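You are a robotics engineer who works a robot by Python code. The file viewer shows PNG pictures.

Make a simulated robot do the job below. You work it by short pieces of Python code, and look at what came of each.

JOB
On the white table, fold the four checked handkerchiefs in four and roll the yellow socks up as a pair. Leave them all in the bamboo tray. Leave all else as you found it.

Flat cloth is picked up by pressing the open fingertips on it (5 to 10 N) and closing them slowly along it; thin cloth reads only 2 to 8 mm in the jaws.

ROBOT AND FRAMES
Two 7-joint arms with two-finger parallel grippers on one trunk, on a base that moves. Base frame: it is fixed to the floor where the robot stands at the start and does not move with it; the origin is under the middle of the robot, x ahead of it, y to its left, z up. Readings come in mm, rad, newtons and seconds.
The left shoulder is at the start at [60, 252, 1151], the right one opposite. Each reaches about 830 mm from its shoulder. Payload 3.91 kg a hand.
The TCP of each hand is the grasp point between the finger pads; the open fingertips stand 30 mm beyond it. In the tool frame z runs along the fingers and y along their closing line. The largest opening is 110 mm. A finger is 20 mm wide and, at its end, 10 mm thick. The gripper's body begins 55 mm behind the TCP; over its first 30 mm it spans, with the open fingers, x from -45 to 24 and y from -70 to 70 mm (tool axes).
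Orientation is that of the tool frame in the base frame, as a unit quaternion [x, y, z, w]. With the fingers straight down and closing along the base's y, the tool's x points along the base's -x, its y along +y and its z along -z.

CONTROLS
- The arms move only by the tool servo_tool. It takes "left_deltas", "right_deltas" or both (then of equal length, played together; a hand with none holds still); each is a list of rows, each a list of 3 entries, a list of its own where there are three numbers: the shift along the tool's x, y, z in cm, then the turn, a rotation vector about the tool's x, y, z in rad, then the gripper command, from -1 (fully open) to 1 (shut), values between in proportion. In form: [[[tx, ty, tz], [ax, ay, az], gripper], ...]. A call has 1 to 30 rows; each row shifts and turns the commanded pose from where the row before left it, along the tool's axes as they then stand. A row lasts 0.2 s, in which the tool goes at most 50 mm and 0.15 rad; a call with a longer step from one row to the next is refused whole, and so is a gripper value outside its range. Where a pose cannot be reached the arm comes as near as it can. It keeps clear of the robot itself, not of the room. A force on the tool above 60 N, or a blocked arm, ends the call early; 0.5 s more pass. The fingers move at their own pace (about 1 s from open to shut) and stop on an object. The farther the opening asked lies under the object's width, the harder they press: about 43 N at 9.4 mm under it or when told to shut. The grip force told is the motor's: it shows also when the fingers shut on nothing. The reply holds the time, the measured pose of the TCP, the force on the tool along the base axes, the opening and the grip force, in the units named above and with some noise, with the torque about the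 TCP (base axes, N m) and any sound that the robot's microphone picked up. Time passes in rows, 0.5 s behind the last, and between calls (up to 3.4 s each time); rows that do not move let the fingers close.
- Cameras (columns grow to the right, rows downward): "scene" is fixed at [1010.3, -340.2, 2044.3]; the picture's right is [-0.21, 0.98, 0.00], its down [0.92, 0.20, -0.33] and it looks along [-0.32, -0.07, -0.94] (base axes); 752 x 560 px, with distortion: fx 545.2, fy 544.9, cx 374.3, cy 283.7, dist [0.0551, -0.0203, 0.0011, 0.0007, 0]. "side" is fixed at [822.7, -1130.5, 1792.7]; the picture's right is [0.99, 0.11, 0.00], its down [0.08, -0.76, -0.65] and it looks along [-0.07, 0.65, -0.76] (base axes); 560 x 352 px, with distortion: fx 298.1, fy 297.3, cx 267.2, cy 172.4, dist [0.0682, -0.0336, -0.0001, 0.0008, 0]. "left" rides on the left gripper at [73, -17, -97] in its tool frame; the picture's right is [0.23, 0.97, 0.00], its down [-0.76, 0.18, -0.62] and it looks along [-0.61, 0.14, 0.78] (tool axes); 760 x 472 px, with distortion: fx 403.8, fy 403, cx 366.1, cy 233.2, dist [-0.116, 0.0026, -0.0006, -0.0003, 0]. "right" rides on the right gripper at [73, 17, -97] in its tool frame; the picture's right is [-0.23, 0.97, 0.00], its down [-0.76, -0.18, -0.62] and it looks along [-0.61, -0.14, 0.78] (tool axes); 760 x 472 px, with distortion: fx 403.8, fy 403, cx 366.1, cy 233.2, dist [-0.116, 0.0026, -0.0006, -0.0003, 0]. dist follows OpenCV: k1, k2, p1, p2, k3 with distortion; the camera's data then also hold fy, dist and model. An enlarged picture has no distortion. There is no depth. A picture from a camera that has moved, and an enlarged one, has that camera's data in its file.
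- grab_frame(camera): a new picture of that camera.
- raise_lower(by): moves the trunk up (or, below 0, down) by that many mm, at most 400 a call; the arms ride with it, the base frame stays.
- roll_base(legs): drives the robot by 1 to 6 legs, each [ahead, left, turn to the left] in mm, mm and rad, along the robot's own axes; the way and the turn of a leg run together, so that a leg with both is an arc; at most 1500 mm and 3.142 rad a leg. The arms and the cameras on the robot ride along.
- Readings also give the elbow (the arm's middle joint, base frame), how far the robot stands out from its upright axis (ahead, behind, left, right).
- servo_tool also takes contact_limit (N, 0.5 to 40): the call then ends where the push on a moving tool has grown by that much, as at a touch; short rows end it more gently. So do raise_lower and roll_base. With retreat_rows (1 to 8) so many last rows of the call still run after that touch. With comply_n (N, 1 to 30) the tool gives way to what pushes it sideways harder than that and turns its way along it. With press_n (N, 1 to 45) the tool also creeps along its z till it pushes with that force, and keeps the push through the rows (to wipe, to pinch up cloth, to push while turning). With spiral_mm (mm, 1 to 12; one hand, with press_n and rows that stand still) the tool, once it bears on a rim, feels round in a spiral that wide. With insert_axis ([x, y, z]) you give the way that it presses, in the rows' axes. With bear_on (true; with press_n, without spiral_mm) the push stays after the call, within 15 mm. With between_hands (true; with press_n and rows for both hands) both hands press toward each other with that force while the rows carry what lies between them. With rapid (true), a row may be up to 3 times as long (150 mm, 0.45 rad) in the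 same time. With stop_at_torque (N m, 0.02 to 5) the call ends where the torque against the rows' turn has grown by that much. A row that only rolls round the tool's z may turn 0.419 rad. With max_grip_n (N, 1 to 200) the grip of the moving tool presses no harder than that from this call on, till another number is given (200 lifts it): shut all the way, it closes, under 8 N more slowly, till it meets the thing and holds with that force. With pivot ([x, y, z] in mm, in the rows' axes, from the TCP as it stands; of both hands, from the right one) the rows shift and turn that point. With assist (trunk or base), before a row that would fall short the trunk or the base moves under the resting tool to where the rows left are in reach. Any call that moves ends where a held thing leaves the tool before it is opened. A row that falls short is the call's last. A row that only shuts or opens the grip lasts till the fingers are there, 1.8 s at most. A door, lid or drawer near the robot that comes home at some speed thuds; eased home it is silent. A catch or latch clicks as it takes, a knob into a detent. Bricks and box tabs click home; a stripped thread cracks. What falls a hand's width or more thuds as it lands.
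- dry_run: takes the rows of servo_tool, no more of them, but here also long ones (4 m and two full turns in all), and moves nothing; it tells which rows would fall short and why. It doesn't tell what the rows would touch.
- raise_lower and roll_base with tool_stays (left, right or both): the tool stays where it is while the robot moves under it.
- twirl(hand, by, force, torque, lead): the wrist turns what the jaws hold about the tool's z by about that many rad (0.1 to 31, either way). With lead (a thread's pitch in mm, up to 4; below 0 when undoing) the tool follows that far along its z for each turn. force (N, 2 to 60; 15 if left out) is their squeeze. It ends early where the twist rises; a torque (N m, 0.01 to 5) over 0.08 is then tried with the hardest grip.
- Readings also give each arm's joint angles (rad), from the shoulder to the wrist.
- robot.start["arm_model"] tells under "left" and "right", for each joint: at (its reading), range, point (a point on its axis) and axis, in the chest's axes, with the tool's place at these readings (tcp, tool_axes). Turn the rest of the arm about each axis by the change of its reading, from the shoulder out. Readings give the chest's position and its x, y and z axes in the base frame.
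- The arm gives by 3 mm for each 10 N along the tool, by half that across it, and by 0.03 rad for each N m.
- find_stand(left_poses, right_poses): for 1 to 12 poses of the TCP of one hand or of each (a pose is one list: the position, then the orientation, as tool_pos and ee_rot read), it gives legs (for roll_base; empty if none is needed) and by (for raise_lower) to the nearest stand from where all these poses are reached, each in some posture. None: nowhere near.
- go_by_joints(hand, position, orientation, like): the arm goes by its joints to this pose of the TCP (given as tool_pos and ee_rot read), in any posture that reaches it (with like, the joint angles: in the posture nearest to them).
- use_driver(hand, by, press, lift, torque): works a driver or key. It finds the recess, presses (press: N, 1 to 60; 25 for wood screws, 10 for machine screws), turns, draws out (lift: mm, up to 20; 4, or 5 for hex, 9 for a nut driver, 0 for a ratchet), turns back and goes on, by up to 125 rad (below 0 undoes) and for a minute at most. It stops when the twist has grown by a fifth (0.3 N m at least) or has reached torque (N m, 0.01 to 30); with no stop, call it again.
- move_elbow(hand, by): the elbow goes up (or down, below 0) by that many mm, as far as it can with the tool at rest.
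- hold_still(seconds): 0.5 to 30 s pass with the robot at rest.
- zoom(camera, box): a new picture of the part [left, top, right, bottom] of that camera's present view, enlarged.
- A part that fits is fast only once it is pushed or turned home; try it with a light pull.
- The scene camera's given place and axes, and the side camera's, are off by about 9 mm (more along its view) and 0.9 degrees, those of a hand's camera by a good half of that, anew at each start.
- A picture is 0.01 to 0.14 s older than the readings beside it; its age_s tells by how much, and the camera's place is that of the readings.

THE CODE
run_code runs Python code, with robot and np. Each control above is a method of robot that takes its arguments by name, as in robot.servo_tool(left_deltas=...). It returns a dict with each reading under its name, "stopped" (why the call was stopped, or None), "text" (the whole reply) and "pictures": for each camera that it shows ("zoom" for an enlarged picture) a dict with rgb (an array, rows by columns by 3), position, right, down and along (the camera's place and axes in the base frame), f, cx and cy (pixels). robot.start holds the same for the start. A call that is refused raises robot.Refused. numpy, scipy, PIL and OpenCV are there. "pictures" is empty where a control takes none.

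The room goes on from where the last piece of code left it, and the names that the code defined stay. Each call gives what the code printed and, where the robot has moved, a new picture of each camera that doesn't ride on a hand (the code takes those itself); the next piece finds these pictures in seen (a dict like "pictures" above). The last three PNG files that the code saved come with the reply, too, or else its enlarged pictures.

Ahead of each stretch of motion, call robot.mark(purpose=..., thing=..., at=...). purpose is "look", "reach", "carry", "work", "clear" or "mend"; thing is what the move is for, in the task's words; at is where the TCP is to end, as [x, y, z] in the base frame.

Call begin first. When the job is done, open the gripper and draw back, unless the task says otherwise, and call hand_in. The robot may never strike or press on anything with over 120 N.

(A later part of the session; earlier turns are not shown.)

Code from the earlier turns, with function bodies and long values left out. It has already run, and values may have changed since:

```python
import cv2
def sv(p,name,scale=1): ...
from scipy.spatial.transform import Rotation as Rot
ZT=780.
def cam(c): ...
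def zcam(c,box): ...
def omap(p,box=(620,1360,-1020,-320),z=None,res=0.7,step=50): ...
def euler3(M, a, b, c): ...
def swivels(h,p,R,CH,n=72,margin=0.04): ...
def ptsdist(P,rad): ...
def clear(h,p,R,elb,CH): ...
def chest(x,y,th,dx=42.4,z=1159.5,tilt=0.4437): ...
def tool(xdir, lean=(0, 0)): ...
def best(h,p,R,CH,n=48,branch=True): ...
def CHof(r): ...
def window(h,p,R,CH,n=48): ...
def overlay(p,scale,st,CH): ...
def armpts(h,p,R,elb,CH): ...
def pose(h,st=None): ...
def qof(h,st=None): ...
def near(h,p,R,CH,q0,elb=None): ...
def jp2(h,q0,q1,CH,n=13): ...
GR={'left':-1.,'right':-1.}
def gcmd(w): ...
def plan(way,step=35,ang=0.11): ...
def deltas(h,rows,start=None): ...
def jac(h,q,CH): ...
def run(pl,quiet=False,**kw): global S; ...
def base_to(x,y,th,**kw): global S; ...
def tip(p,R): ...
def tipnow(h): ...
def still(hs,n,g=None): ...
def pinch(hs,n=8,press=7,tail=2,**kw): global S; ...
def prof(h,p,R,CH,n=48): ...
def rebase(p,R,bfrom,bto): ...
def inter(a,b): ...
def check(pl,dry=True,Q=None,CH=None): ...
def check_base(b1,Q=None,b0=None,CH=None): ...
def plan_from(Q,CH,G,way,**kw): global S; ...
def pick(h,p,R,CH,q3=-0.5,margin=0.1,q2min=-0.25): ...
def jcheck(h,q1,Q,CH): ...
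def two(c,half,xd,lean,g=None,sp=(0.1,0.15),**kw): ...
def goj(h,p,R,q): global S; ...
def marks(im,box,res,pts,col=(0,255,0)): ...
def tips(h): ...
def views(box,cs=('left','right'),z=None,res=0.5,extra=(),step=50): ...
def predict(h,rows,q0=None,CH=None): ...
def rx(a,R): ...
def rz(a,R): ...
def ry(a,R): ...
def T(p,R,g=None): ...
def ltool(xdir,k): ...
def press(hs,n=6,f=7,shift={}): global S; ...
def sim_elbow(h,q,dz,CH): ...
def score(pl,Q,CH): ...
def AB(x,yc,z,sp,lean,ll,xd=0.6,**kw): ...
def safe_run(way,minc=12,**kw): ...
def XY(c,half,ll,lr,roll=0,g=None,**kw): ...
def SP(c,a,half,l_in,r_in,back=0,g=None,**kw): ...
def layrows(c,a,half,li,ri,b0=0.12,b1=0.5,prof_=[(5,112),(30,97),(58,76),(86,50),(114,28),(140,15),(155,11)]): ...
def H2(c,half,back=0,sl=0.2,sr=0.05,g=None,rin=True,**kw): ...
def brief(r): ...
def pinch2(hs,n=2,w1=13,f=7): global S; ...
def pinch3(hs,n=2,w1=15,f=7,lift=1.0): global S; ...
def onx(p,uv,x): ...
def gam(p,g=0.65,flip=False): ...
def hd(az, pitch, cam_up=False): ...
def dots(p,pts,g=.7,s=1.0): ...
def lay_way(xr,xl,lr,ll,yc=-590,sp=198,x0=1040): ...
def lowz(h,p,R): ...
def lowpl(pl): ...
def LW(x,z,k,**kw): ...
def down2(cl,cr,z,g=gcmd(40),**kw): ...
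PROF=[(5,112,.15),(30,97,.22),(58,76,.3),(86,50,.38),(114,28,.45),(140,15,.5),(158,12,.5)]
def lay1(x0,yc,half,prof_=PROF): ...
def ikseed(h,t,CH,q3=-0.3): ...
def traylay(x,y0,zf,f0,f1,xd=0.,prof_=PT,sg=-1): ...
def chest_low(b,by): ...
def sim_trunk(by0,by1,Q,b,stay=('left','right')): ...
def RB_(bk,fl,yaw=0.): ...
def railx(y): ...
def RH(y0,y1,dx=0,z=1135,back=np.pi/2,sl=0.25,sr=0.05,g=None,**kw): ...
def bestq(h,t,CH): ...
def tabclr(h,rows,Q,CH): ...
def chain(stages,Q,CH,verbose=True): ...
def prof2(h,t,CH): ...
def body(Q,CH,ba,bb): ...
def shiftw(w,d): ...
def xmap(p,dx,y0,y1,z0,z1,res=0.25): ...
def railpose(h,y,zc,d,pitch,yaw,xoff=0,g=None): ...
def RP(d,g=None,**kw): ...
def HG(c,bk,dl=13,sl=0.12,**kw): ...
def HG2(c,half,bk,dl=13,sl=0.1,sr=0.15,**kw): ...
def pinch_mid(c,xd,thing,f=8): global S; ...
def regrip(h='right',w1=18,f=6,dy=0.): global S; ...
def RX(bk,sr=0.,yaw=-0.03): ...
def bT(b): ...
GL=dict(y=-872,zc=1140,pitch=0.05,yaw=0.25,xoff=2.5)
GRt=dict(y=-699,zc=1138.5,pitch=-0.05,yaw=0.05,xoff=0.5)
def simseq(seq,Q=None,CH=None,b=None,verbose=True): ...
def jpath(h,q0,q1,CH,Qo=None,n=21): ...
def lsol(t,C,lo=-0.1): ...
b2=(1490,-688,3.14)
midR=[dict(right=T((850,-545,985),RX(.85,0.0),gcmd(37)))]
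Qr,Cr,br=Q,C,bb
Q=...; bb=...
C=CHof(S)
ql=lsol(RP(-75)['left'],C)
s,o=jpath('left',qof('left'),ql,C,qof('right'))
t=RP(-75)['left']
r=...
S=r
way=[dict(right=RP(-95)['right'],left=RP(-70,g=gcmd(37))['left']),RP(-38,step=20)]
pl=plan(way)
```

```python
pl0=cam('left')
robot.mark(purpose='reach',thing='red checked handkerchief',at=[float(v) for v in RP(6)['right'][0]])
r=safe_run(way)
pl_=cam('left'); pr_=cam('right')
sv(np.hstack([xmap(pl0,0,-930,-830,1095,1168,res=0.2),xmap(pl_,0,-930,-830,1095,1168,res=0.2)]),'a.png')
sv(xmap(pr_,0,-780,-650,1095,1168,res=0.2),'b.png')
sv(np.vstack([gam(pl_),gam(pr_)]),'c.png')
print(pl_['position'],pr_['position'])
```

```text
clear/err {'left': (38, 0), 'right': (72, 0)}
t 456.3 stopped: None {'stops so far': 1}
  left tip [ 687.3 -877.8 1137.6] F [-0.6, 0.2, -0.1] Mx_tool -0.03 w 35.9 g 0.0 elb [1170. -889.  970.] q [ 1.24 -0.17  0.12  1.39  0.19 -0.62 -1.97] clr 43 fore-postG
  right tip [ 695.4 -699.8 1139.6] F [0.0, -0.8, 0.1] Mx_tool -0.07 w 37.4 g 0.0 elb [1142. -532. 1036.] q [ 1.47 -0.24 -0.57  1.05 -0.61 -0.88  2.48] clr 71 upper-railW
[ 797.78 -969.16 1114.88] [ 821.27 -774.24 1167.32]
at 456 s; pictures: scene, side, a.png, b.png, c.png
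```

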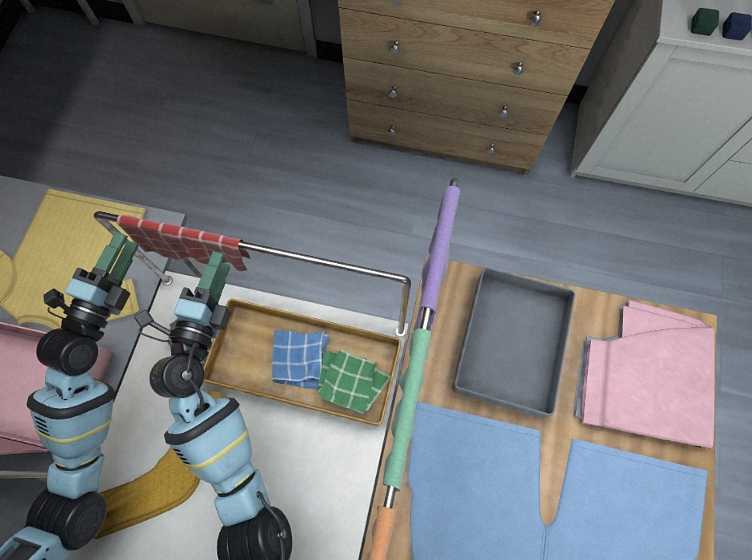

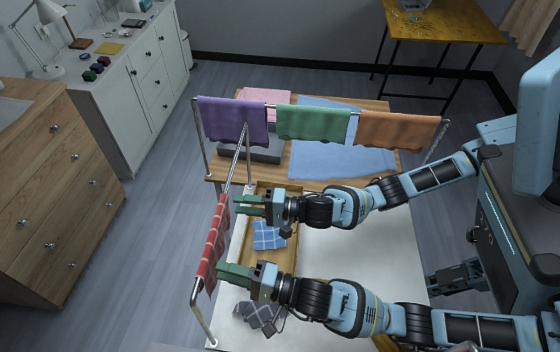

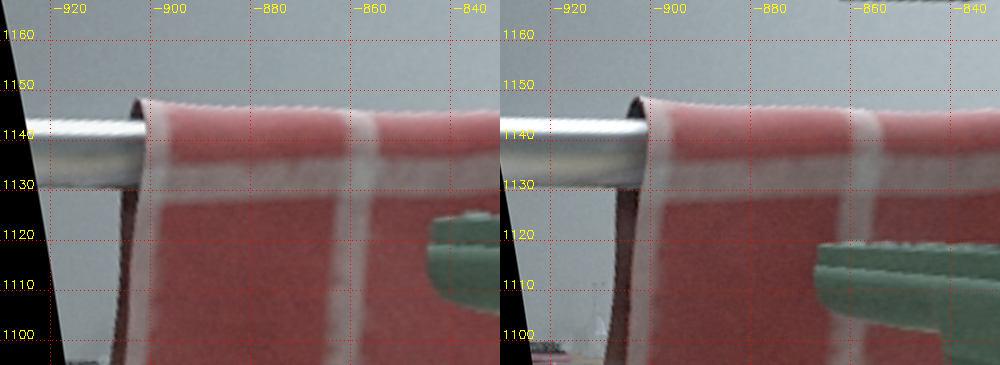

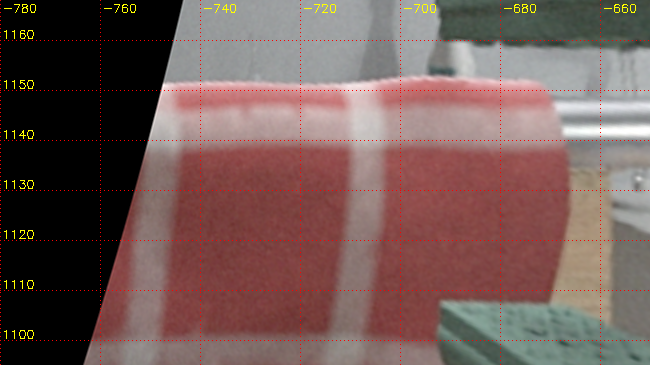

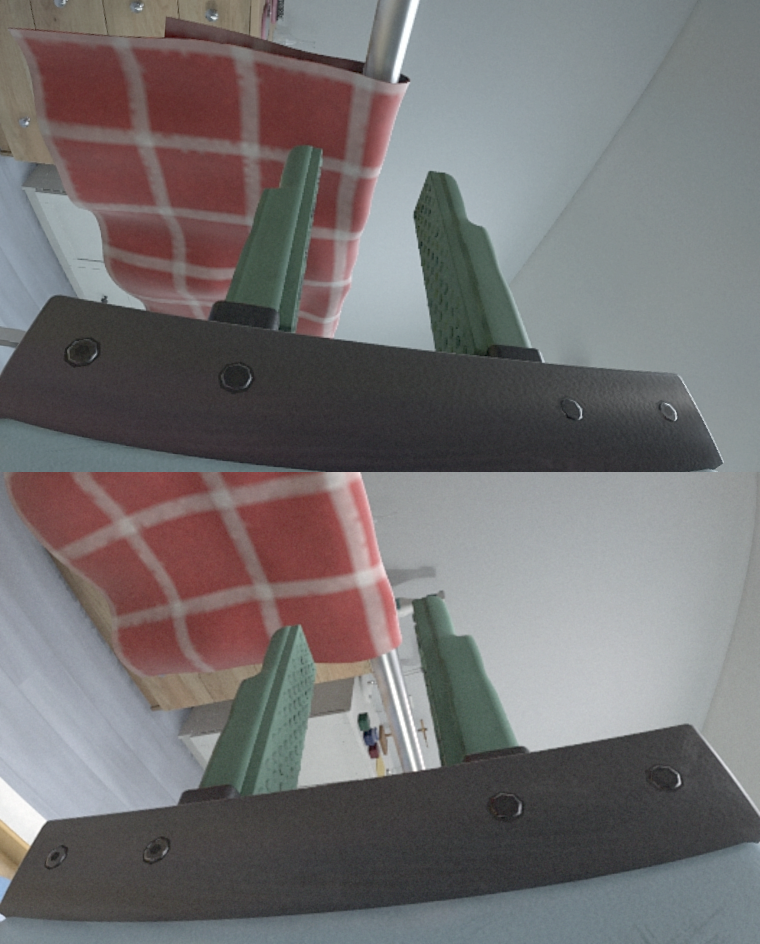

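```python
for pt in (0.4,0.5,0.58):
    GL.update(zc=1137.5,pitch=pt,yaw=0.15,y=-873); GRt.update(zc=1141.0,pitch=-0.22,y=-698)
    way=[RP(-30),RP(6,step=10)]
    pl=plan(way); print(pt); check(pl)
    print(prof2('left',RP(6)['left'],CHof(S)))
pz=zcam('left',(300,40,440,200)); pz2=zcam('right',(300,60,460,220))
sv(np.vstack([gam(pz),gam(pz2)]),'a.png')
```

```text
0.4
left 8 rows; min clear -19 elbow-postG @7; max err 0; end q [ 1.37  0.08 -0.31  0.93  0.63  0.13 -2.  ] elb [1145. -959. 1001.]
right 8 rows; min clear 63 hand-rail @7; max err 0; end q [ 1.72 -0.31 -0.49  0.64 -0.45 -0.81  2.42] elb [1125. -553. 1113.]
  arms apart 49 @7
dry: every row is in reach
0.6:59(1023) 0.5:59(1014) 0.4:59(1006) 0.3:49(1001) 0.1:35(997) 0.0:20(995) -0.1:6(995) -0.3:-21(1001) -0.5:-33(1007) -0.6:-43(1014) -0.7:-49(1024) -0.8:-49(1034) -1.0:-44(1046) -1.1:-39(1059) -1.2:-35(1073) -1.4:-31(1087) -1.5:-30(1102) -1.7:-30(1117)
0.5
left 9 rows; min clear -29 elbow-postG @8; max err 0; end q [ 1.41  0.12 -0.46  0.81  0.65  0.34 -1.9 ] elb [1138. -967. 1014.]
right 9 rows; min clear 63 hand-rail @8; max err 0; end q [ 1.72 -0.31 -0.49  0.64 -0.45 -0.81  2.42] elb [1125. -553. 1113.]
  arms apart 51 @1
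dry: every row is in reach
0.8:54(1036) 0.6:54(1027) 0.5:54(1019) 0.4:54(1013) 0.3:42(1008) 0.1:30(1005) 0.0:18(1003) -0.3:-18(1009) -0.5:-29(1013) -0.6:-40(1020) -0.7:-49(1027) -0.8:-55(1036) -1.0:-58(1046) -1.1:-55(1057) -1.2:-52(1069) -1.4:-49(1081) -1.5:-48(1093) -1.7:-48(1106)
0.58
left 9 rows; min clear -31 elbow-postG @7; max err 0; end q [ 1.47  0.12 -0.55  0.68  0.64  0.51 -1.82] elb [1131. -964. 1028.]
right 9 rows; min clear 63 hand-rail @8; max err 0; end q [ 1.72 -0.31 -0.49  0.64 -0.45 -0.81  2.42] elb [1125. -553. 1113.]
  arms apart 51 @0
dry: every row is in reach
0.8:49(1042) 0.7:49(1035) 0.5:49(1029) 0.4:44(1024) 0.3:35(1020) 0.2:25(1018) -0.5:-23(1024) -0.6:-32(1029) -0.7:-40(1035) -0.9:-47(1042) -1.0:-53(1050) -1.1:-59(1059) -1.3:-63(1068) -1.4:-64(1077) -1.5:-62(1087) -1.7:-60(1097)
at 456 s; pictures: scene, side, a.png
```

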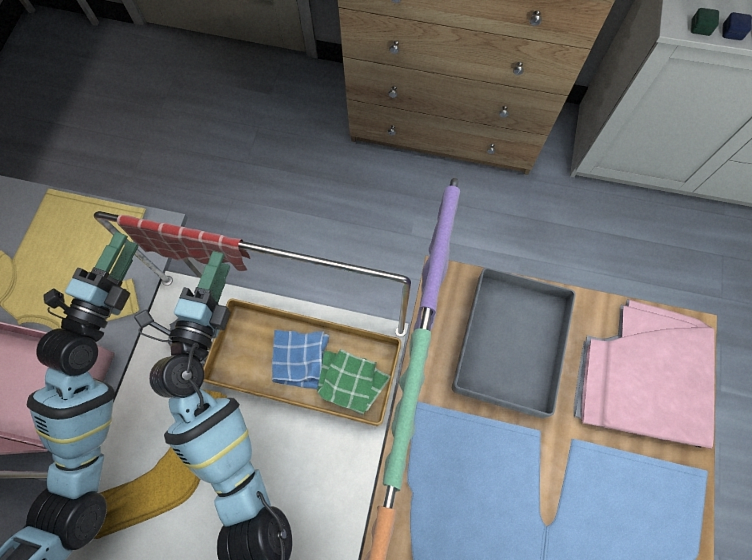

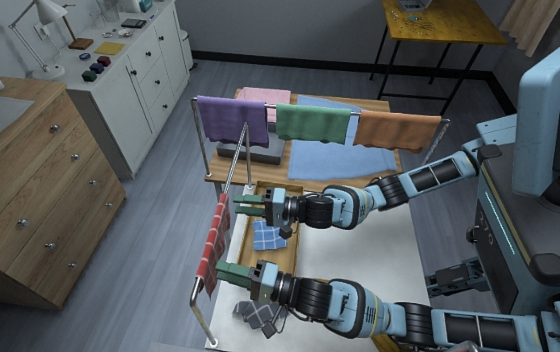

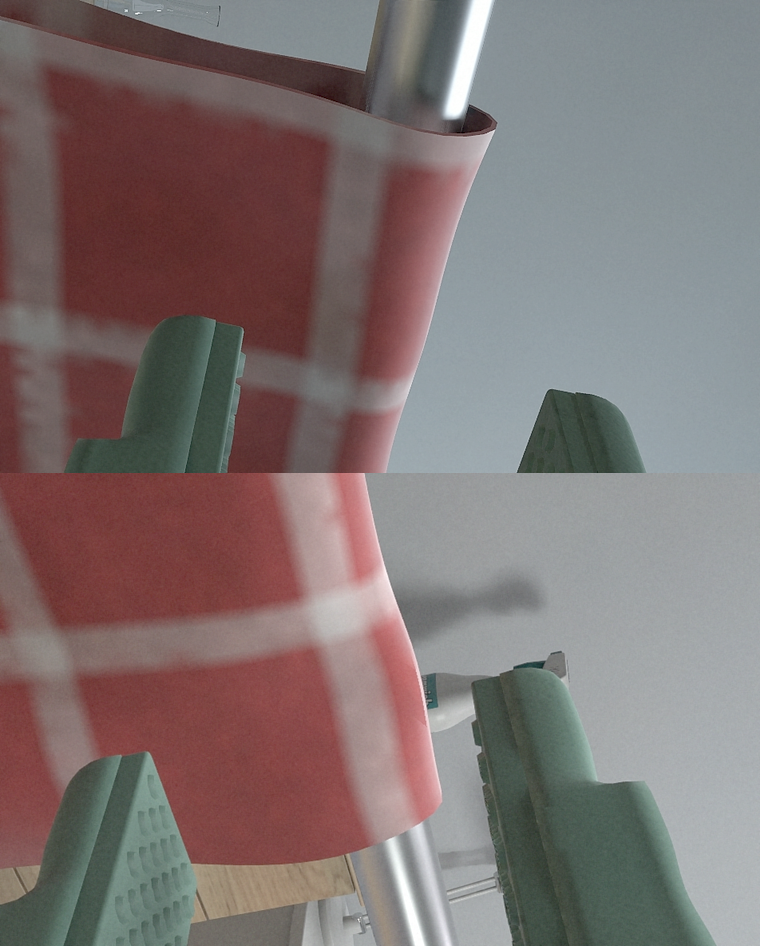

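```python
C=CHof(S)
for yw in (0.06,0.0,-0.05):
  for pt in (0.55,):
    GL.update(zc=1137.5,pitch=pt,yaw=yw,y=-873)
    way=[RP(-30),RP(6,step=10)]
    pl=plan(way); print(yw,pt); check(pl,False)
    o=predict('left',pl['left']); print([(int(k[2][0]),k[0][[2,4,5]].round(2).tolist()) for k in o])
    t=RP(6)['left']
    print([(qq[[2,4,5,6]].round(2).tolist(),int(clear('left',t[0],t[1],ee,C)[0])) for qq,ee in swivels('left',t[0],t[1],C,48,margin=0.08) if qq[5]>0 and -0.1<qq[2]<0.9 and qq[1]<1 and qq[1]+.38*qq[0]>.15])
```

```text
0.06 0.55
left 9 rows; min clear 1 elbow-postG @8; max err 0; end q [ 1.41  0.01 -0.27  0.73  0.47  0.43 -1.91] elb [1137. -935. 1013.]
right 9 rows; min clear 63 hand-rail @8; max err 0; end q [ 1.72 -0.31 -0.49  0.64 -0.45 -0.81  2.42] elb [1125. -553. 1113.]
  arms apart 47 @8
[(40, [0.09, 0.25, -0.46]), (34, [0.04, 0.33, -0.28]), (27, [-0.04, 0.41, -0.08]), (16, [-0.13, 0.46, 0.13]), (9, [-0.22, 0.47, 0.34]), (6, [-0.23, 0.47, 0.36]), (3, [-0.25, 0.47, 0.38]), (1, [-0.26, 0.47, 0.4]), (0, [-0.27, 0.47, 0.43])]
[([0.67, -1.12, 0.55, -1.18], 58), ([0.54, -0.95, 0.5, -1.23], 58), ([0.41, -0.77, 0.47, -1.29], 58), ([0.29, -0.57, 0.44, -1.38], 50), ([0.16, -0.35, 0.42, -1.49], 40), ([0.04, -0.12, 0.4, -1.6], 29), ([-0.08, 0.11, 0.4, -1.73], 17)]
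0.0 0.55
left 9 rows; min clear 22 elbow-postG @8; max err 0; end q [ 1.4  -0.07 -0.12  0.72  0.35  0.43 -1.94] elb [1139. -914. 1013.]
right 9 rows; min clear 63 hand-rail @8; max err 0; end q [ 1.72 -0.31 -0.49  0.64 -0.45 -0.81  2.42] elb [1125. -553. 1113.]
  arms apart 42 @8
[(43, [0.1, 0.23, -0.45]), (43, [0.07, 0.27, -0.27]), (40, [0.02, 0.31, -0.07]), (37, [-0.04, 0.34, 0.13]), (33, [-0.1, 0.35, 0.35]), (29, [-0.1, 0.35, 0.36]), (26, [-0.11, 0.35, 0.38]), (23, [-0.12, 0.35, 0.4]), (21, [-0.12, 0.35, 0.43])]
[([0.56, -0.82, 0.49, -1.37], 61), ([0.43, -0.63, 0.46, -1.45], 61), ([0.3, -0.42, 0.44, -1.55], 58), ([0.17, -0.2, 0.42, -1.66], 47), ([0.05, 0.03, 0.42, -1.77], 36), ([-0.07, 0.26, 0.42, -1.89], 26)]
-0.05 0.55
left 9 rows; min clear 38 elbow-postG @8; max err 0; end q [ 1.41 -0.13 -0.    0.7   0.26  0.45 -1.96] elb [1139. -897. 1015.]
right 9 rows; min clear 63 hand-rail @8; max err 0; end q [ 1.72 -0.31 -0.49  0.64 -0.45 -0.81  2.42] elb [1125. -553. 1113.]
  arms apart 37 @8
[(46, [0.11, 0.2, -0.45]), (50, [0.09, 0.22, -0.26]), (52, [0.07, 0.24, -0.06]), (54, [0.03, 0.26, 0.14]), (52, [0.0, 0.26, 0.36]), (48, [0.0, 0.26, 0.38]), (44, [0.0, 0.26, 0.4]), (41, [-0.0, 0.26, 0.42]), (37, [-0.0, 0.26, 0.45])]
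[([0.57, -0.7, 0.49, -1.5], 60), ([0.44, -0.5, 0.46, -1.59], 60), ([0.31, -0.29, 0.45, -1.69], 60), ([0.18, -0.07, 0.44, -1.79], 53), ([0.06, 0.15, 0.44, -1.9], 43), ([-0.06, 0.37, 0.45, -2.01], 32)]
at 456 s; pictures: none, as the robot has not moved
```

```python
GL.update(zc=1137.5,pitch=0.55,yaw=-0.08,y=-873)
way=[RP(-24)]
pl=plan(way); check(pl)
r=safe_run(way,minc=30)
pl_=cam('left'); pr_=cam('right')
sv(np.hstack([xmap(pl_,0,-930,-830,1095,1168,res=0.2),xmap(pr_,0,-750,-650,1095,1168,res=0.2)]),'a.png')
sv(np.vstack([gam(pl_),gam(pr_)]),'c.png')
print(pl_['position'],pr_['position'])
pl=plan([RP(6,step=8)]); check(pl)
```

```text
left 5 rows; min clear 49 fore-postG @0; max err 0; end q [ 1.28 -0.19  0.07  0.9   0.2   0.38 -1.99] elb [1164. -880.  980.]
right 5 rows; min clear 70 upper-railW @4; max err 0; end q [ 1.6  -0.28 -0.5   0.91 -0.43 -0.96  2.34] elb [1131. -543. 1076.]
  arms apart 38 @2
dry: every row is in reach
clear/err {'left': (49, 0), 'right': (70, 0)}
t 457.8 stopped: None {'stops so far': 1}
  left tip [ 671.  -871.5 1124.8] F [-0.4, 0.3, 0.0] Mx_tool -0.06 w 35.9 g 0.1 elb [1164. -880.  980.] q [ 1.28 -0.19  0.07  0.9   0.18  0.39 -1.97] clr 61 elbow-postG
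  right tip [ 682.  -699.3 1147.1] F [0.2, -0.7, 0.2] Mx_tool -0.07 w 37.4 g 0.2 elb [1131. -544. 1076.] q [ 1.6  -0.28 -0.5   0.92 -0.43 -0.96  2.33] clr 71 upper-railW
[ 772.12 -935.02 1042.44] [ 800.92 -773.14 1194.89]
left 4 rows; min clear 48 elbow-postG @3; max err 0; end q [ 1.41 -0.17  0.08  0.69  0.18  0.46 -1.96] elb [1140. -886. 1018.]
right 4 rows; min clear 63 hand-rail @3; max err 0; end q [ 1.71 -0.31 -0.48  0.64 -0.45 -0.81  2.42] elb [1125. -553. 1112.]
  arms apart 35 @3
dry: every row is in reach
at 459 s; pictures: scene, side, a.png, c.png
```

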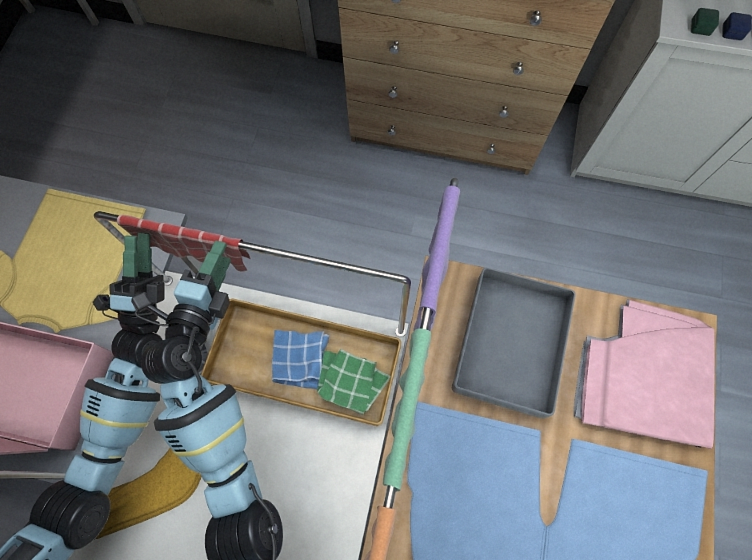

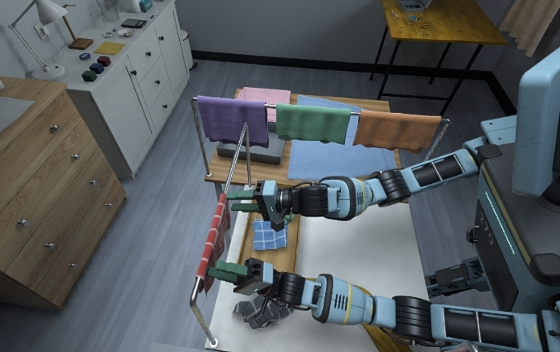

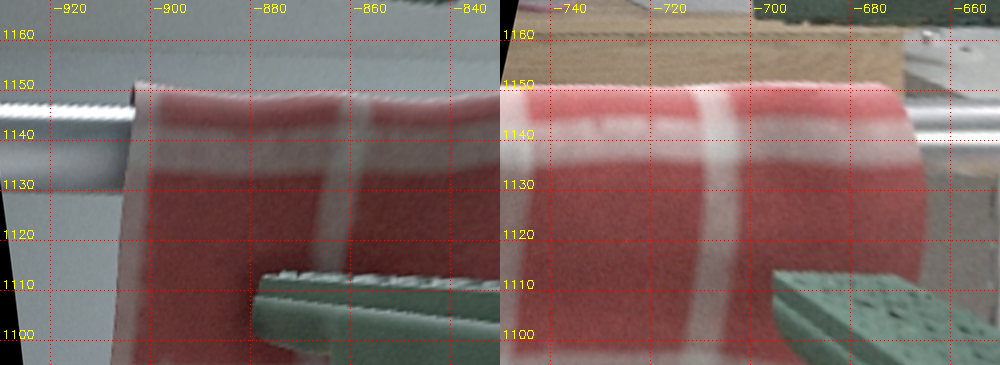

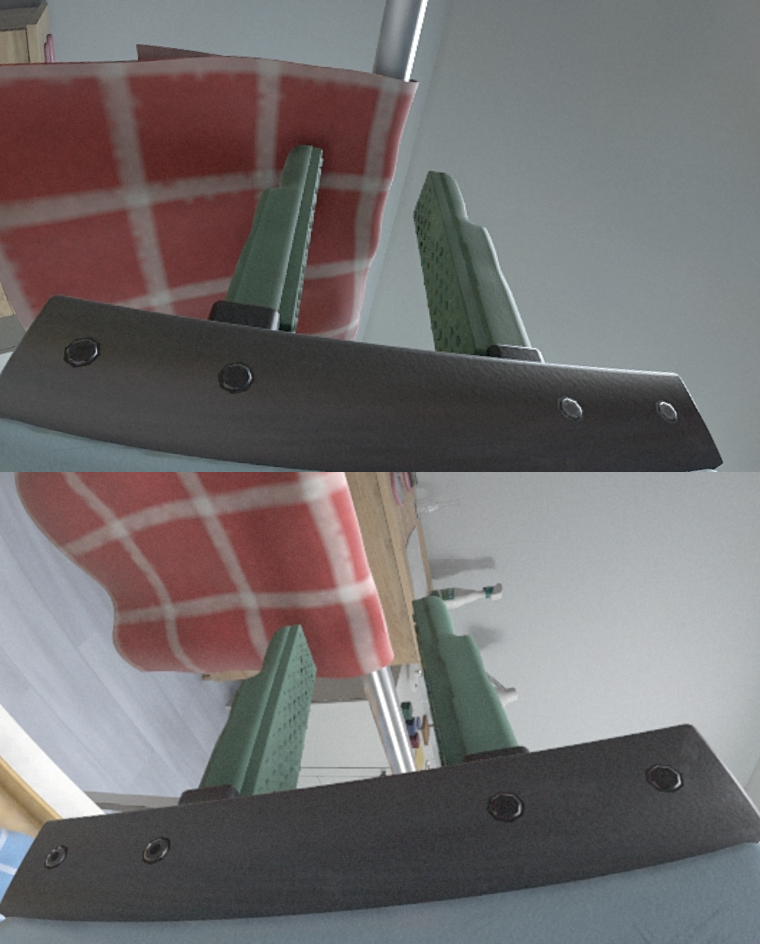

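```python
GL.update(zc=1138.2,pitch=0.64,xoff=0.5); GRt.update(zc=1141.3)
way=[RP(-16,step=8,ang=.05),RP(6,step=8)]
pl=plan(way); check(pl)
r=safe_run(way,minc=28,contact_limit=8)
pl_=cam('left'); pr_=cam('right')
sv(np.vstack([gam(zcam('left',(280,60,500,260))),gam(zcam('right',(250,60,480,260)))]),'c.png')
sv(gam(zcam('scene',(90,200,260,320))),'a.png')
```

```text
left 5 rows; min clear 40 elbow-postG @4; max err 0; end q [ 1.48 -0.15  0.04  0.5   0.18  0.66 -1.89] elb [1129. -894. 1038.]
right 5 rows; min clear 63 hand-rail @4; max err 0; end q [ 1.71 -0.31 -0.48  0.64 -0.45 -0.81  2.42] elb [1125. -553. 1112.]
  arms apart 39 @4
dry: every row is in reach
clear/err {'left': (40, 0), 'right': (63, 0)}
t 460.4 stopped: None {'stops so far': 1}
  left tip [ 648.5 -873.8 1141. ] F [-0.5, 0.3, -0.2] Mx_tool -0.07 w 35.9 g 0.0 elb [1129. -894. 1037.] q [ 1.48 -0.15  0.04  0.5   0.17  0.66 -1.89] clr 39 elbow-postG
  right tip [ 652.  -697.7 1140. ] F [0.2, -0.7, 0.1] Mx_tool -0.08 w 37.4 g 0.0 elb [1125. -554. 1112.] q [ 1.71 -0.32 -0.48  0.64 -0.46 -0.81  2.42] clr 63 hand-rail
at 462 s; pictures: scene, side, c.png, a.png
```

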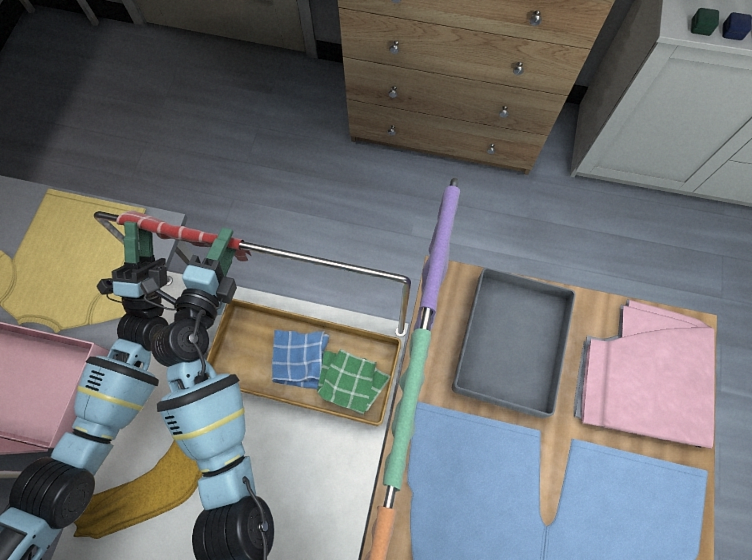

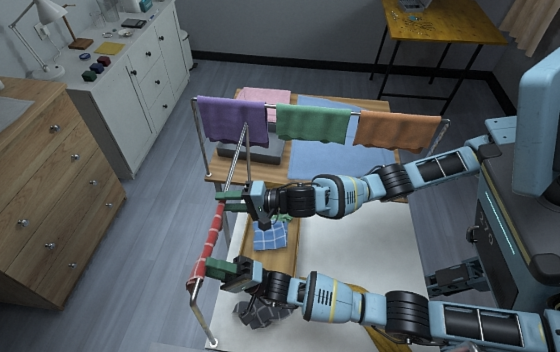

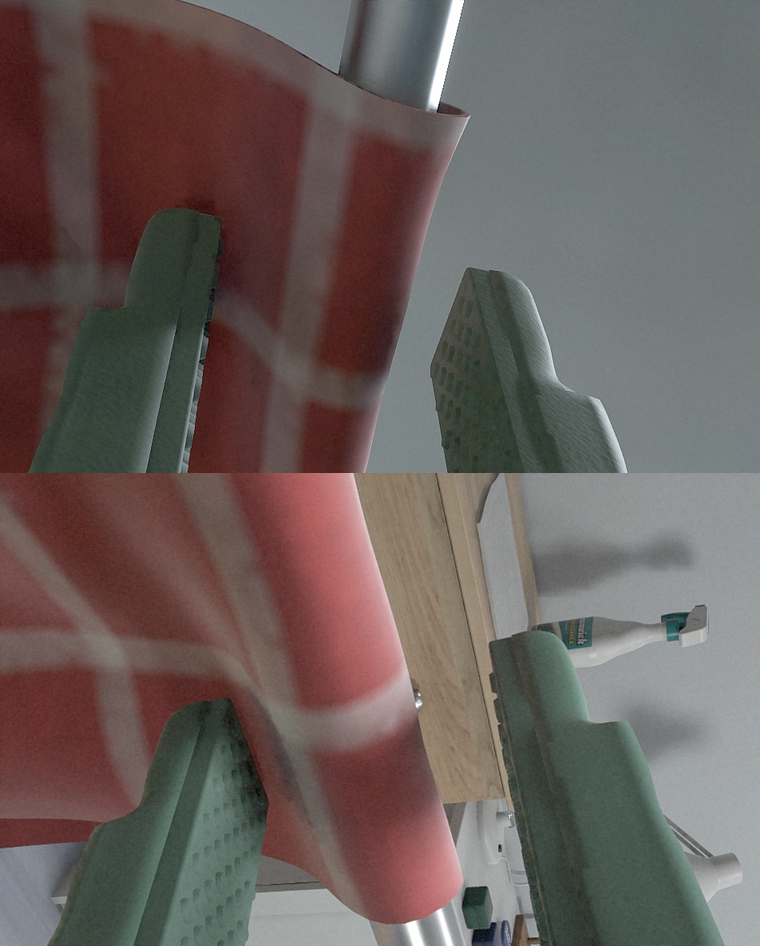

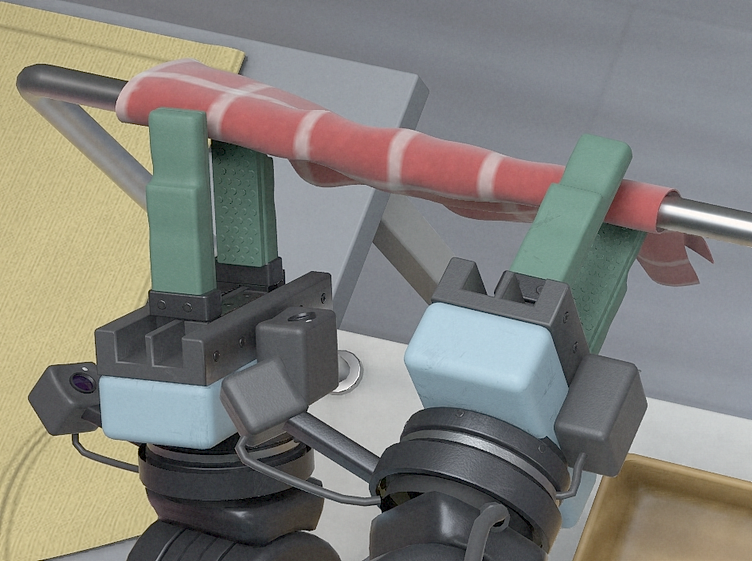

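```python
def toolmap(h,p,xt,y0=-45,y1=45,z0=-5,z1=75,res=0.15):
    # view on the plane x_tool = xt; columns = tool y, rows = tool z (up = deeper)
    pp,R=pose(h); ys=np.arange(y0,y1,res); zs_=np.arange(z1,z0,-res); Z,Y=np.meshgrid(zs_,ys,indexing='ij')
    W=pp+np.c_[np.full(Y.size,xt),Y.ravel(),Z.ravel()]@R.T
    Rc=np.array([p['right'],p['down'],p['along']],float); c=(W-np.array(p['position']))@Rc.T
    xn=c[:,0]/c[:,2]; yn=c[:,1]/c[:,2]; d=np.array(p.get('dist',np.zeros(5)),float); r2=xn**2+yn**2; k=1+d[0]*r2+d[1]*r2**2
    u=p['f']*xn*k+p['cx']; v=p.get('fy',p['f'])*yn*k+p['cy']
    im=cv2.remap(gam(p,.55),u.reshape(Y.shape).astype(np.float32),v.reshape(Y.shape).astype(np.float32),cv2.INTER_CUBIC).copy()
    for z in range(int(np.ceil(z0/10)*10),int(z1),10):
        r_=int((z1-z)/res); im[r_,::5]=(0,0,255); cv2.putText(im,str(z),(2,r_-2),0,0.4,(255,255,0),1)
    for y in range(int(np.ceil(y0/10)*10),int(y1),10):
        c_=int((y-y0)/res); im[::5,c_]=(0,0,255); cv2.putText(im,str(y),(c_+2,12),0,0.4,(255,255,0),1)
    return im
zl=zcam('left',(220,10,520,200)); zr=zcam('right',(210,70,510,260))
sv(np.hstack([toolmap('left',zl,10),toolmap('right',zr,10)]),'a.png')
sv(np.vstack([gam(zl,.55),gam(zr,.55)]),'b.png')
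```

```text
at 462 s; pictures: a.png, b.png
```

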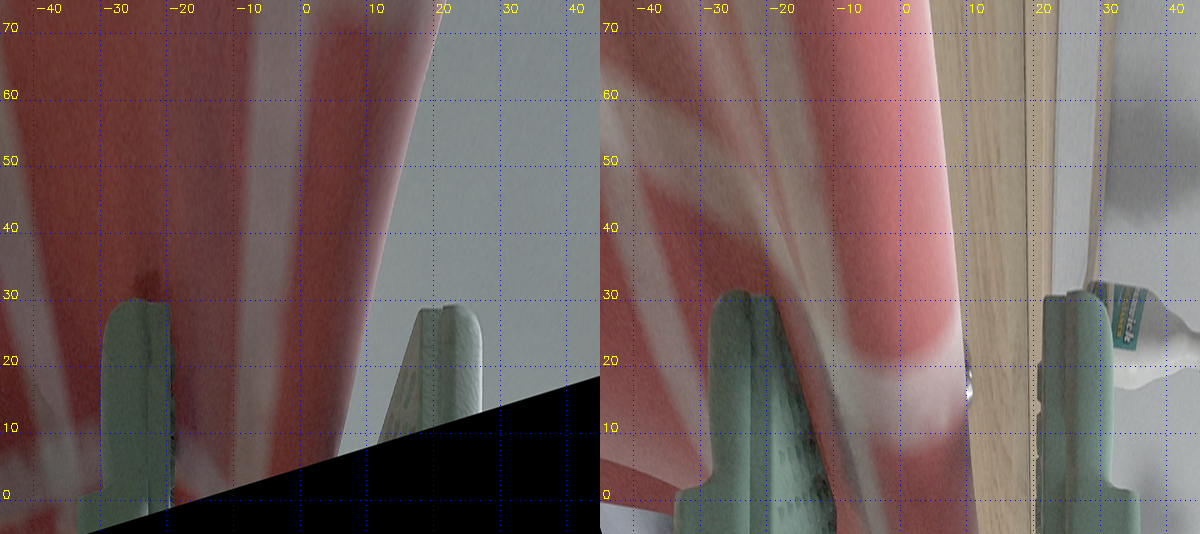

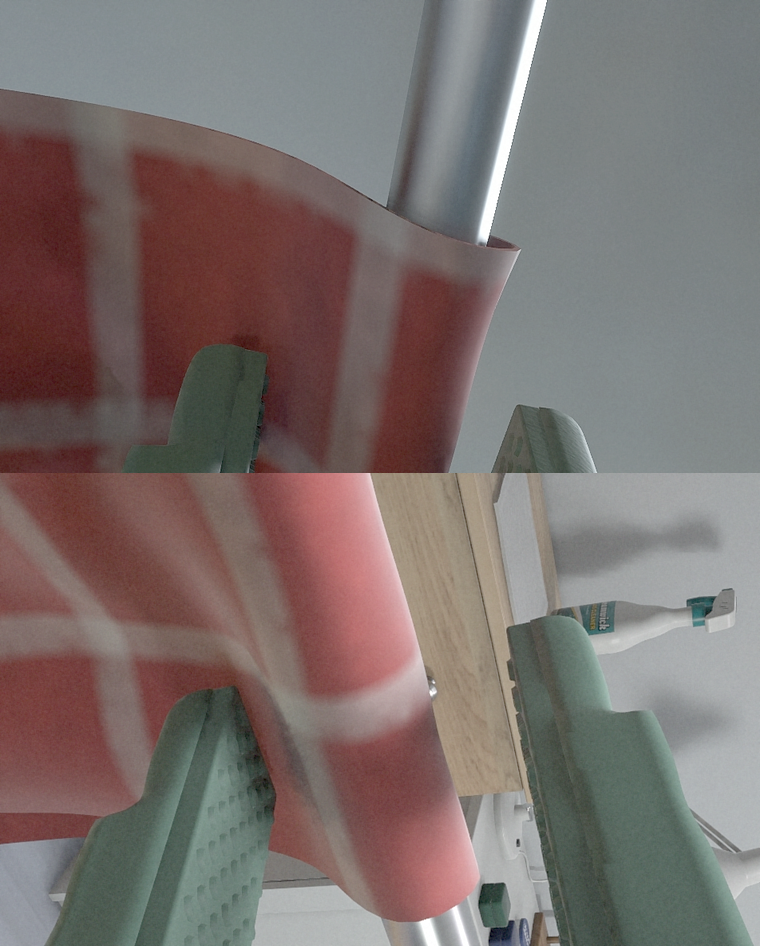

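```python
robot.mark(purpose='work',thing='red checked handkerchief',at=[float(v) for v in RP(6)['right'][0]])
GR['left']=gcmd(28); GR['right']=gcmd(26)
D={'left_deltas':[[[0,-0.2,0],[0,0,0],gcmd(31.5)],[[0,-0.2,0],[0,0,0],GR['left']],[[0,0,0],[0,0,0],GR['left']]],
   'right_deltas':[[[0,-0.28,0],[0,0,0],gcmd(31.5)],[[0,-0.28,0],[0,0,0],GR['right']],[[0,0,0],[0,0,0],GR['right']]]}
S=robot.servo_tool(**D); brief(S)
S=robot.servo_tool(**still(['left','right'],3),press_n=3.5,insert_axis=[0,-1,0]); brief(S); print(S['text'][-300:])
zl=zcam('left',(220,40,520,230)); zr=zcam('right',(210,70,510,260))
sv(np.hstack([toolmap('left',zl,10),toolmap('right',zr,10)]),'a.png')
sv(np.vstack([gam(zl,.55),gam(zr,.55)]),'b.png')
```

```text
t 462.8 stopped: None {'stops so far': 1}
  left tip [ 645.9 -873.9 1138.8] F [-0.4, 0.2, -0.1] Mx_tool -0.08 w 28.1 g 0.0 elb [1125. -895. 1047.] q [ 1.51 -0.14  0.04  0.43  0.17  0.7  -1.88] clr 38 elbow-postG
  right tip [ 653.6 -697.2 1134.2] F [0.2, -0.9, 0.5] Mx_tool -0.05 w 26.3 g 0.0 elb [1126. -552. 1106.] q [ 1.69 -0.31 -0.48  0.66 -0.47 -0.81  2.42] clr 66 hand-rail
t 464.4 stopped: None {'stops so far': 1}
  left tip [ 645.  -873.7 1137.1] F [2.0, 0.3, 3.2] Mx_tool -0.17 w 28.9 g 1.9 elb [1120. -896. 1060.] q [ 1.55 -0.14  0.03  0.34  0.17  0.76 -1.86] clr 37 elbow-postG
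  right tip [ 654.7 -697.3 1133.6] F [-0.6, -0.4, 5.4] Mx_tool -0.19 w 26.3 g 3.2 elb [1127. -552. 1103.] q [ 1.68 -0.31 -0.48  0.67 -0.48 -0.81  2.43] clr 66 hand-rail
 of: [0.175, -6.283]
trunk travel left (down, up): [-430.0, 85.0]
robot x, y, heading: [1486.6, -689.3, 3.139]
stands out: [860.0, 280.0, 310.0, 320.0]
chest position: [1452.7, -690.0, 1177.0]
chest axes: [[-0.9175, 0.0018, -0.3978], [-0.002, -1.0, 0.0001], [-0.3978, 0.0009, 0.9175]]
stops so far: 1
at 465 s; pictures: scene, side, a.png, b.png
```

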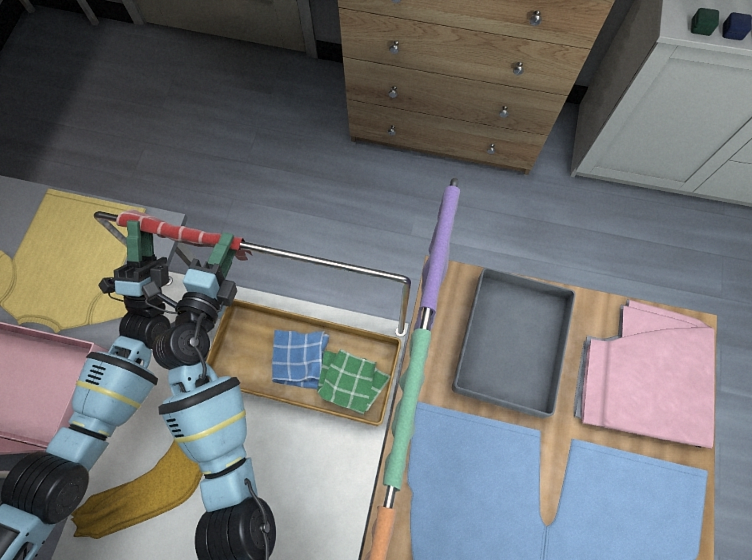

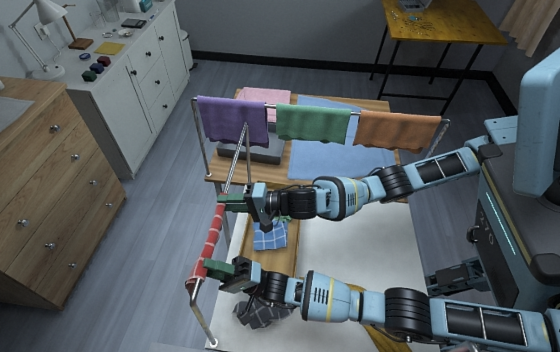

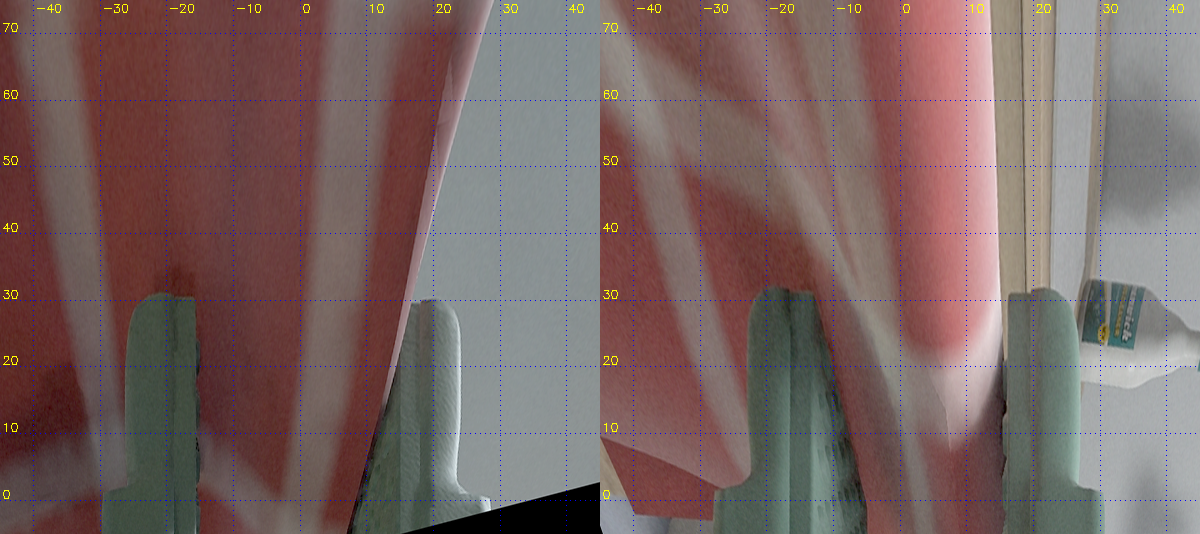

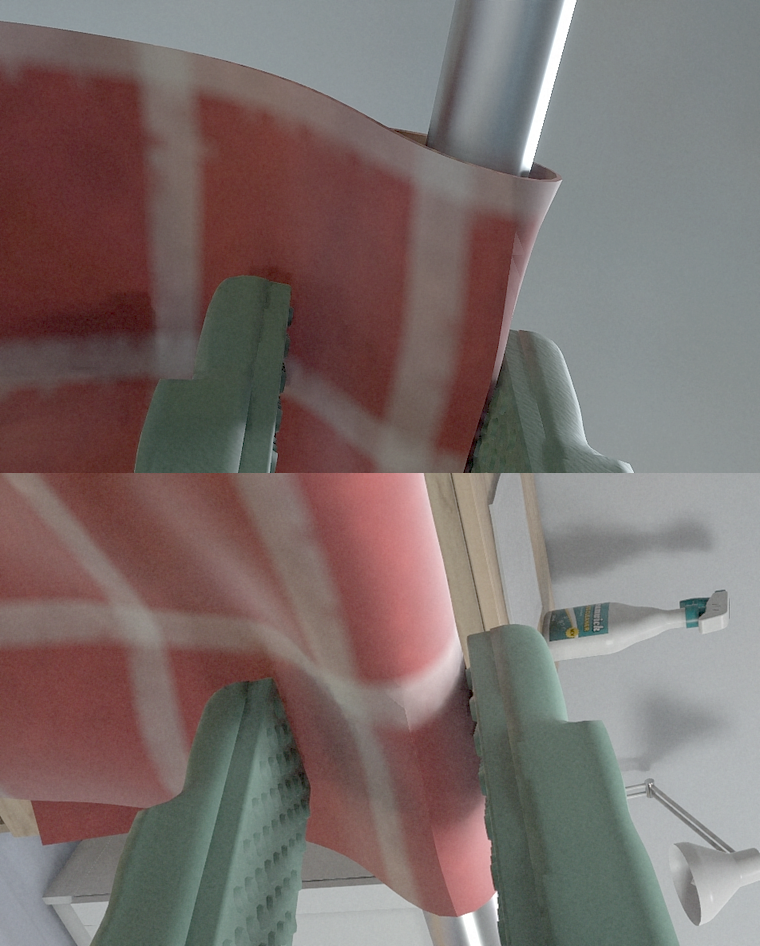

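```python
S=robot.servo_tool(right_deltas=[[[0,0,0.285],[0,0,0],GR['right']] for i in range(3)],press_n=4,insert_axis=[0,-1,0]); brief(S)
zl=zcam('left',(220,70,520,260)); zr=zcam('right',(210,70,510,260))
sv(np.hstack([toolmap('left',zl,10),toolmap('right',zr,10)]),'a.png')
sv(np.vstack([gam(zl,.55),gam(zr,.55)]),'b.png')
```

```text
t 465.6 stopped: stopped in row 3 (right hand): the held thing left the tool; the commanded pose is now the measured one {'stops so far': 1, 'stopped in row 3 (right hand)': 'the held thing left the tool; the commanded pose is now the measured one'}
  left tip [ 644.9 -873.6 1137.4] F [1.6, 0.2, 1.8] Mx_tool -0.15 w 28.5 g 1.6 elb [1120. -896. 1060.] q [ 1.56 -0.14  0.03  0.34  0.17  0.76 -1.86] clr 37 elbow-postG
  right tip [ 649.9 -696.8 1132.7] F [-0.1, -0.9, 1.3] Mx_tool -0.09 w 25.9 g 0.7 elb [1126. -554. 1110.] q [ 1.71 -0.32 -0.48  0.61 -0.49 -0.78  2.44] clr 62 hand-rail
at 466 s; pictures: scene, side, a.png, b.png
```

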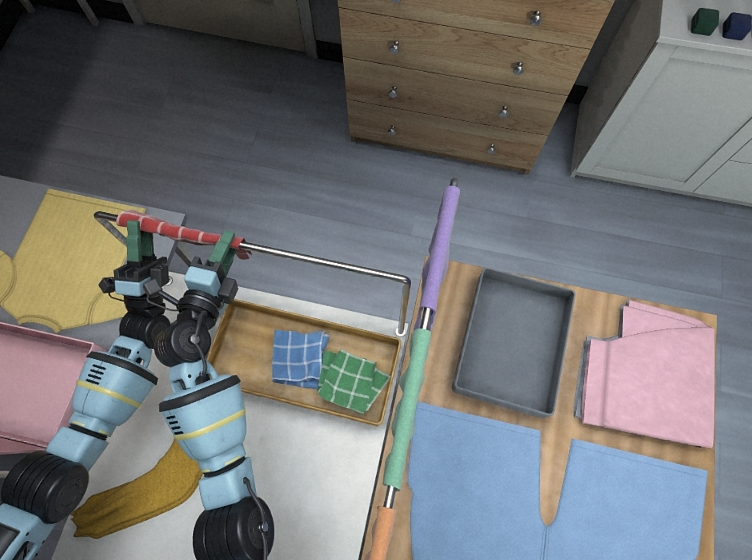

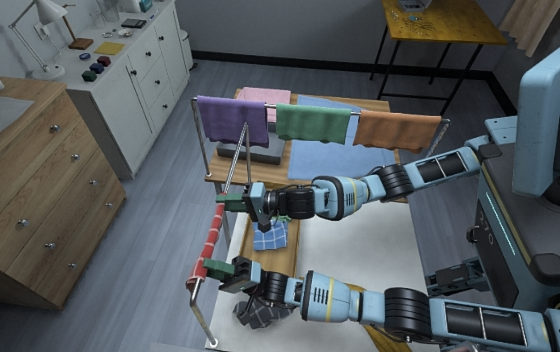

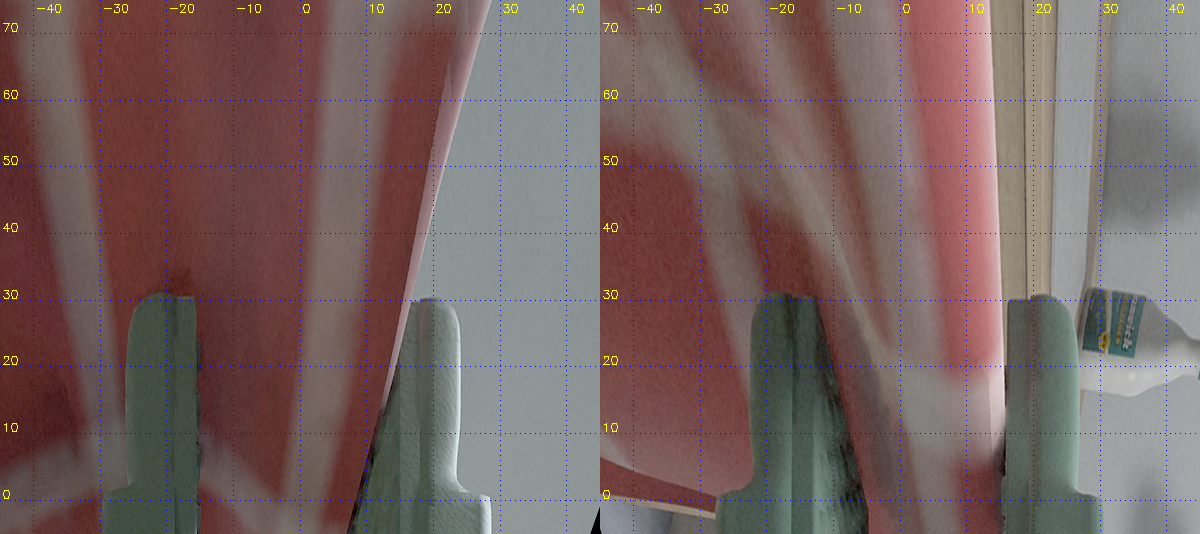

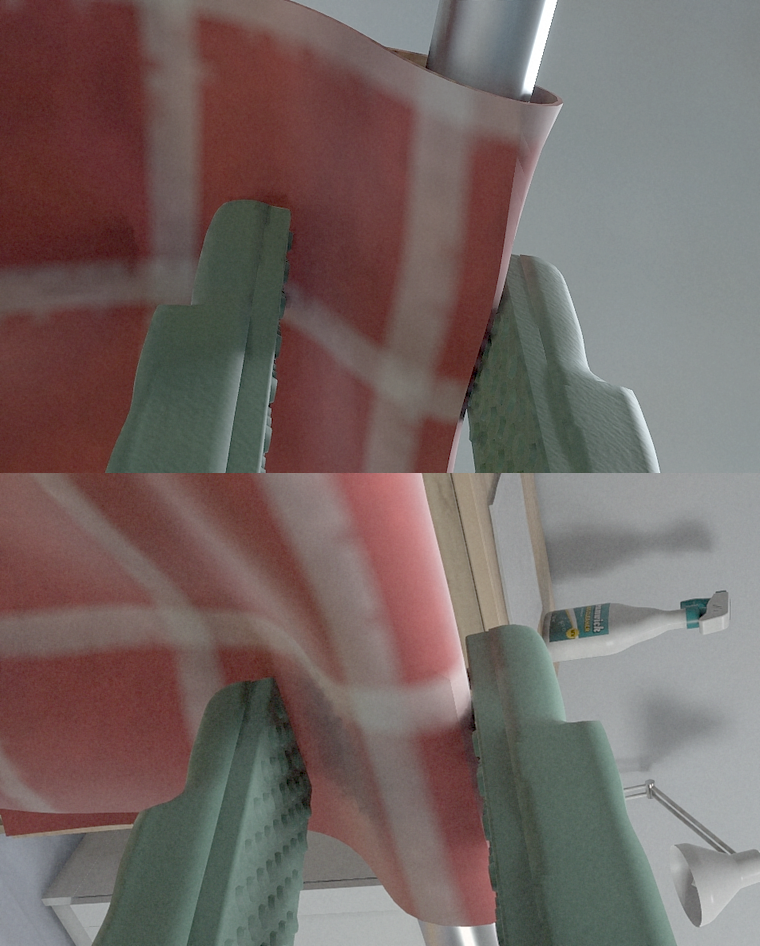

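```python
D={'left_deltas':[[[0,0.3,0],[0,0,0],gcmd(22)],[[0,0.28,0],[0,0,0],gcmd(16)]]+[[[0,0,0],[0,0,0],1.]]*3,
   'right_deltas':[[[0,0.24,0],[0,0,0],gcmd(21)],[[0,0.22,0],[0,0,0],gcmd(16)]]+[[[0,0,0],[0,0,0],1.]]*3}
S=robot.servo_tool(**D,max_grip_n=11); GR['left']=GR['right']=1.; brief(S)
zl=zcam('left',(220,70,520,260)); zr=zcam('right',(210,70,510,260))
sv(np.hstack([toolmap('left',zl,10),toolmap('right',zr,10)]),'a.png')
sv(np.vstack([gam(zl,.55),gam(zr,.55)]),'b.png')
```

```text
t 467.6 stopped: None {'stops so far': 1}
  left tip [ 648.4 -874.1 1141.9] F [0.2, -1.4, 2.3] Mx_tool -0.13 w 16.3 g 8.9 elb [1128. -894. 1041.] q [ 1.49 -0.14  0.04  0.48  0.17  0.68 -1.87] clr 39 elbow-postG
  right tip [ 649.2 -697.  1137.2] F [-0.4, -0.5, 1.3] Mx_tool -0.11 w 16.6 g 8.5 elb [1125. -555. 1114.] q [ 1.72 -0.32 -0.48  0.6  -0.48 -0.78  2.44] clr 61 hand-rail
at 468 s; pictures: scene, side, a.png, b.png
```

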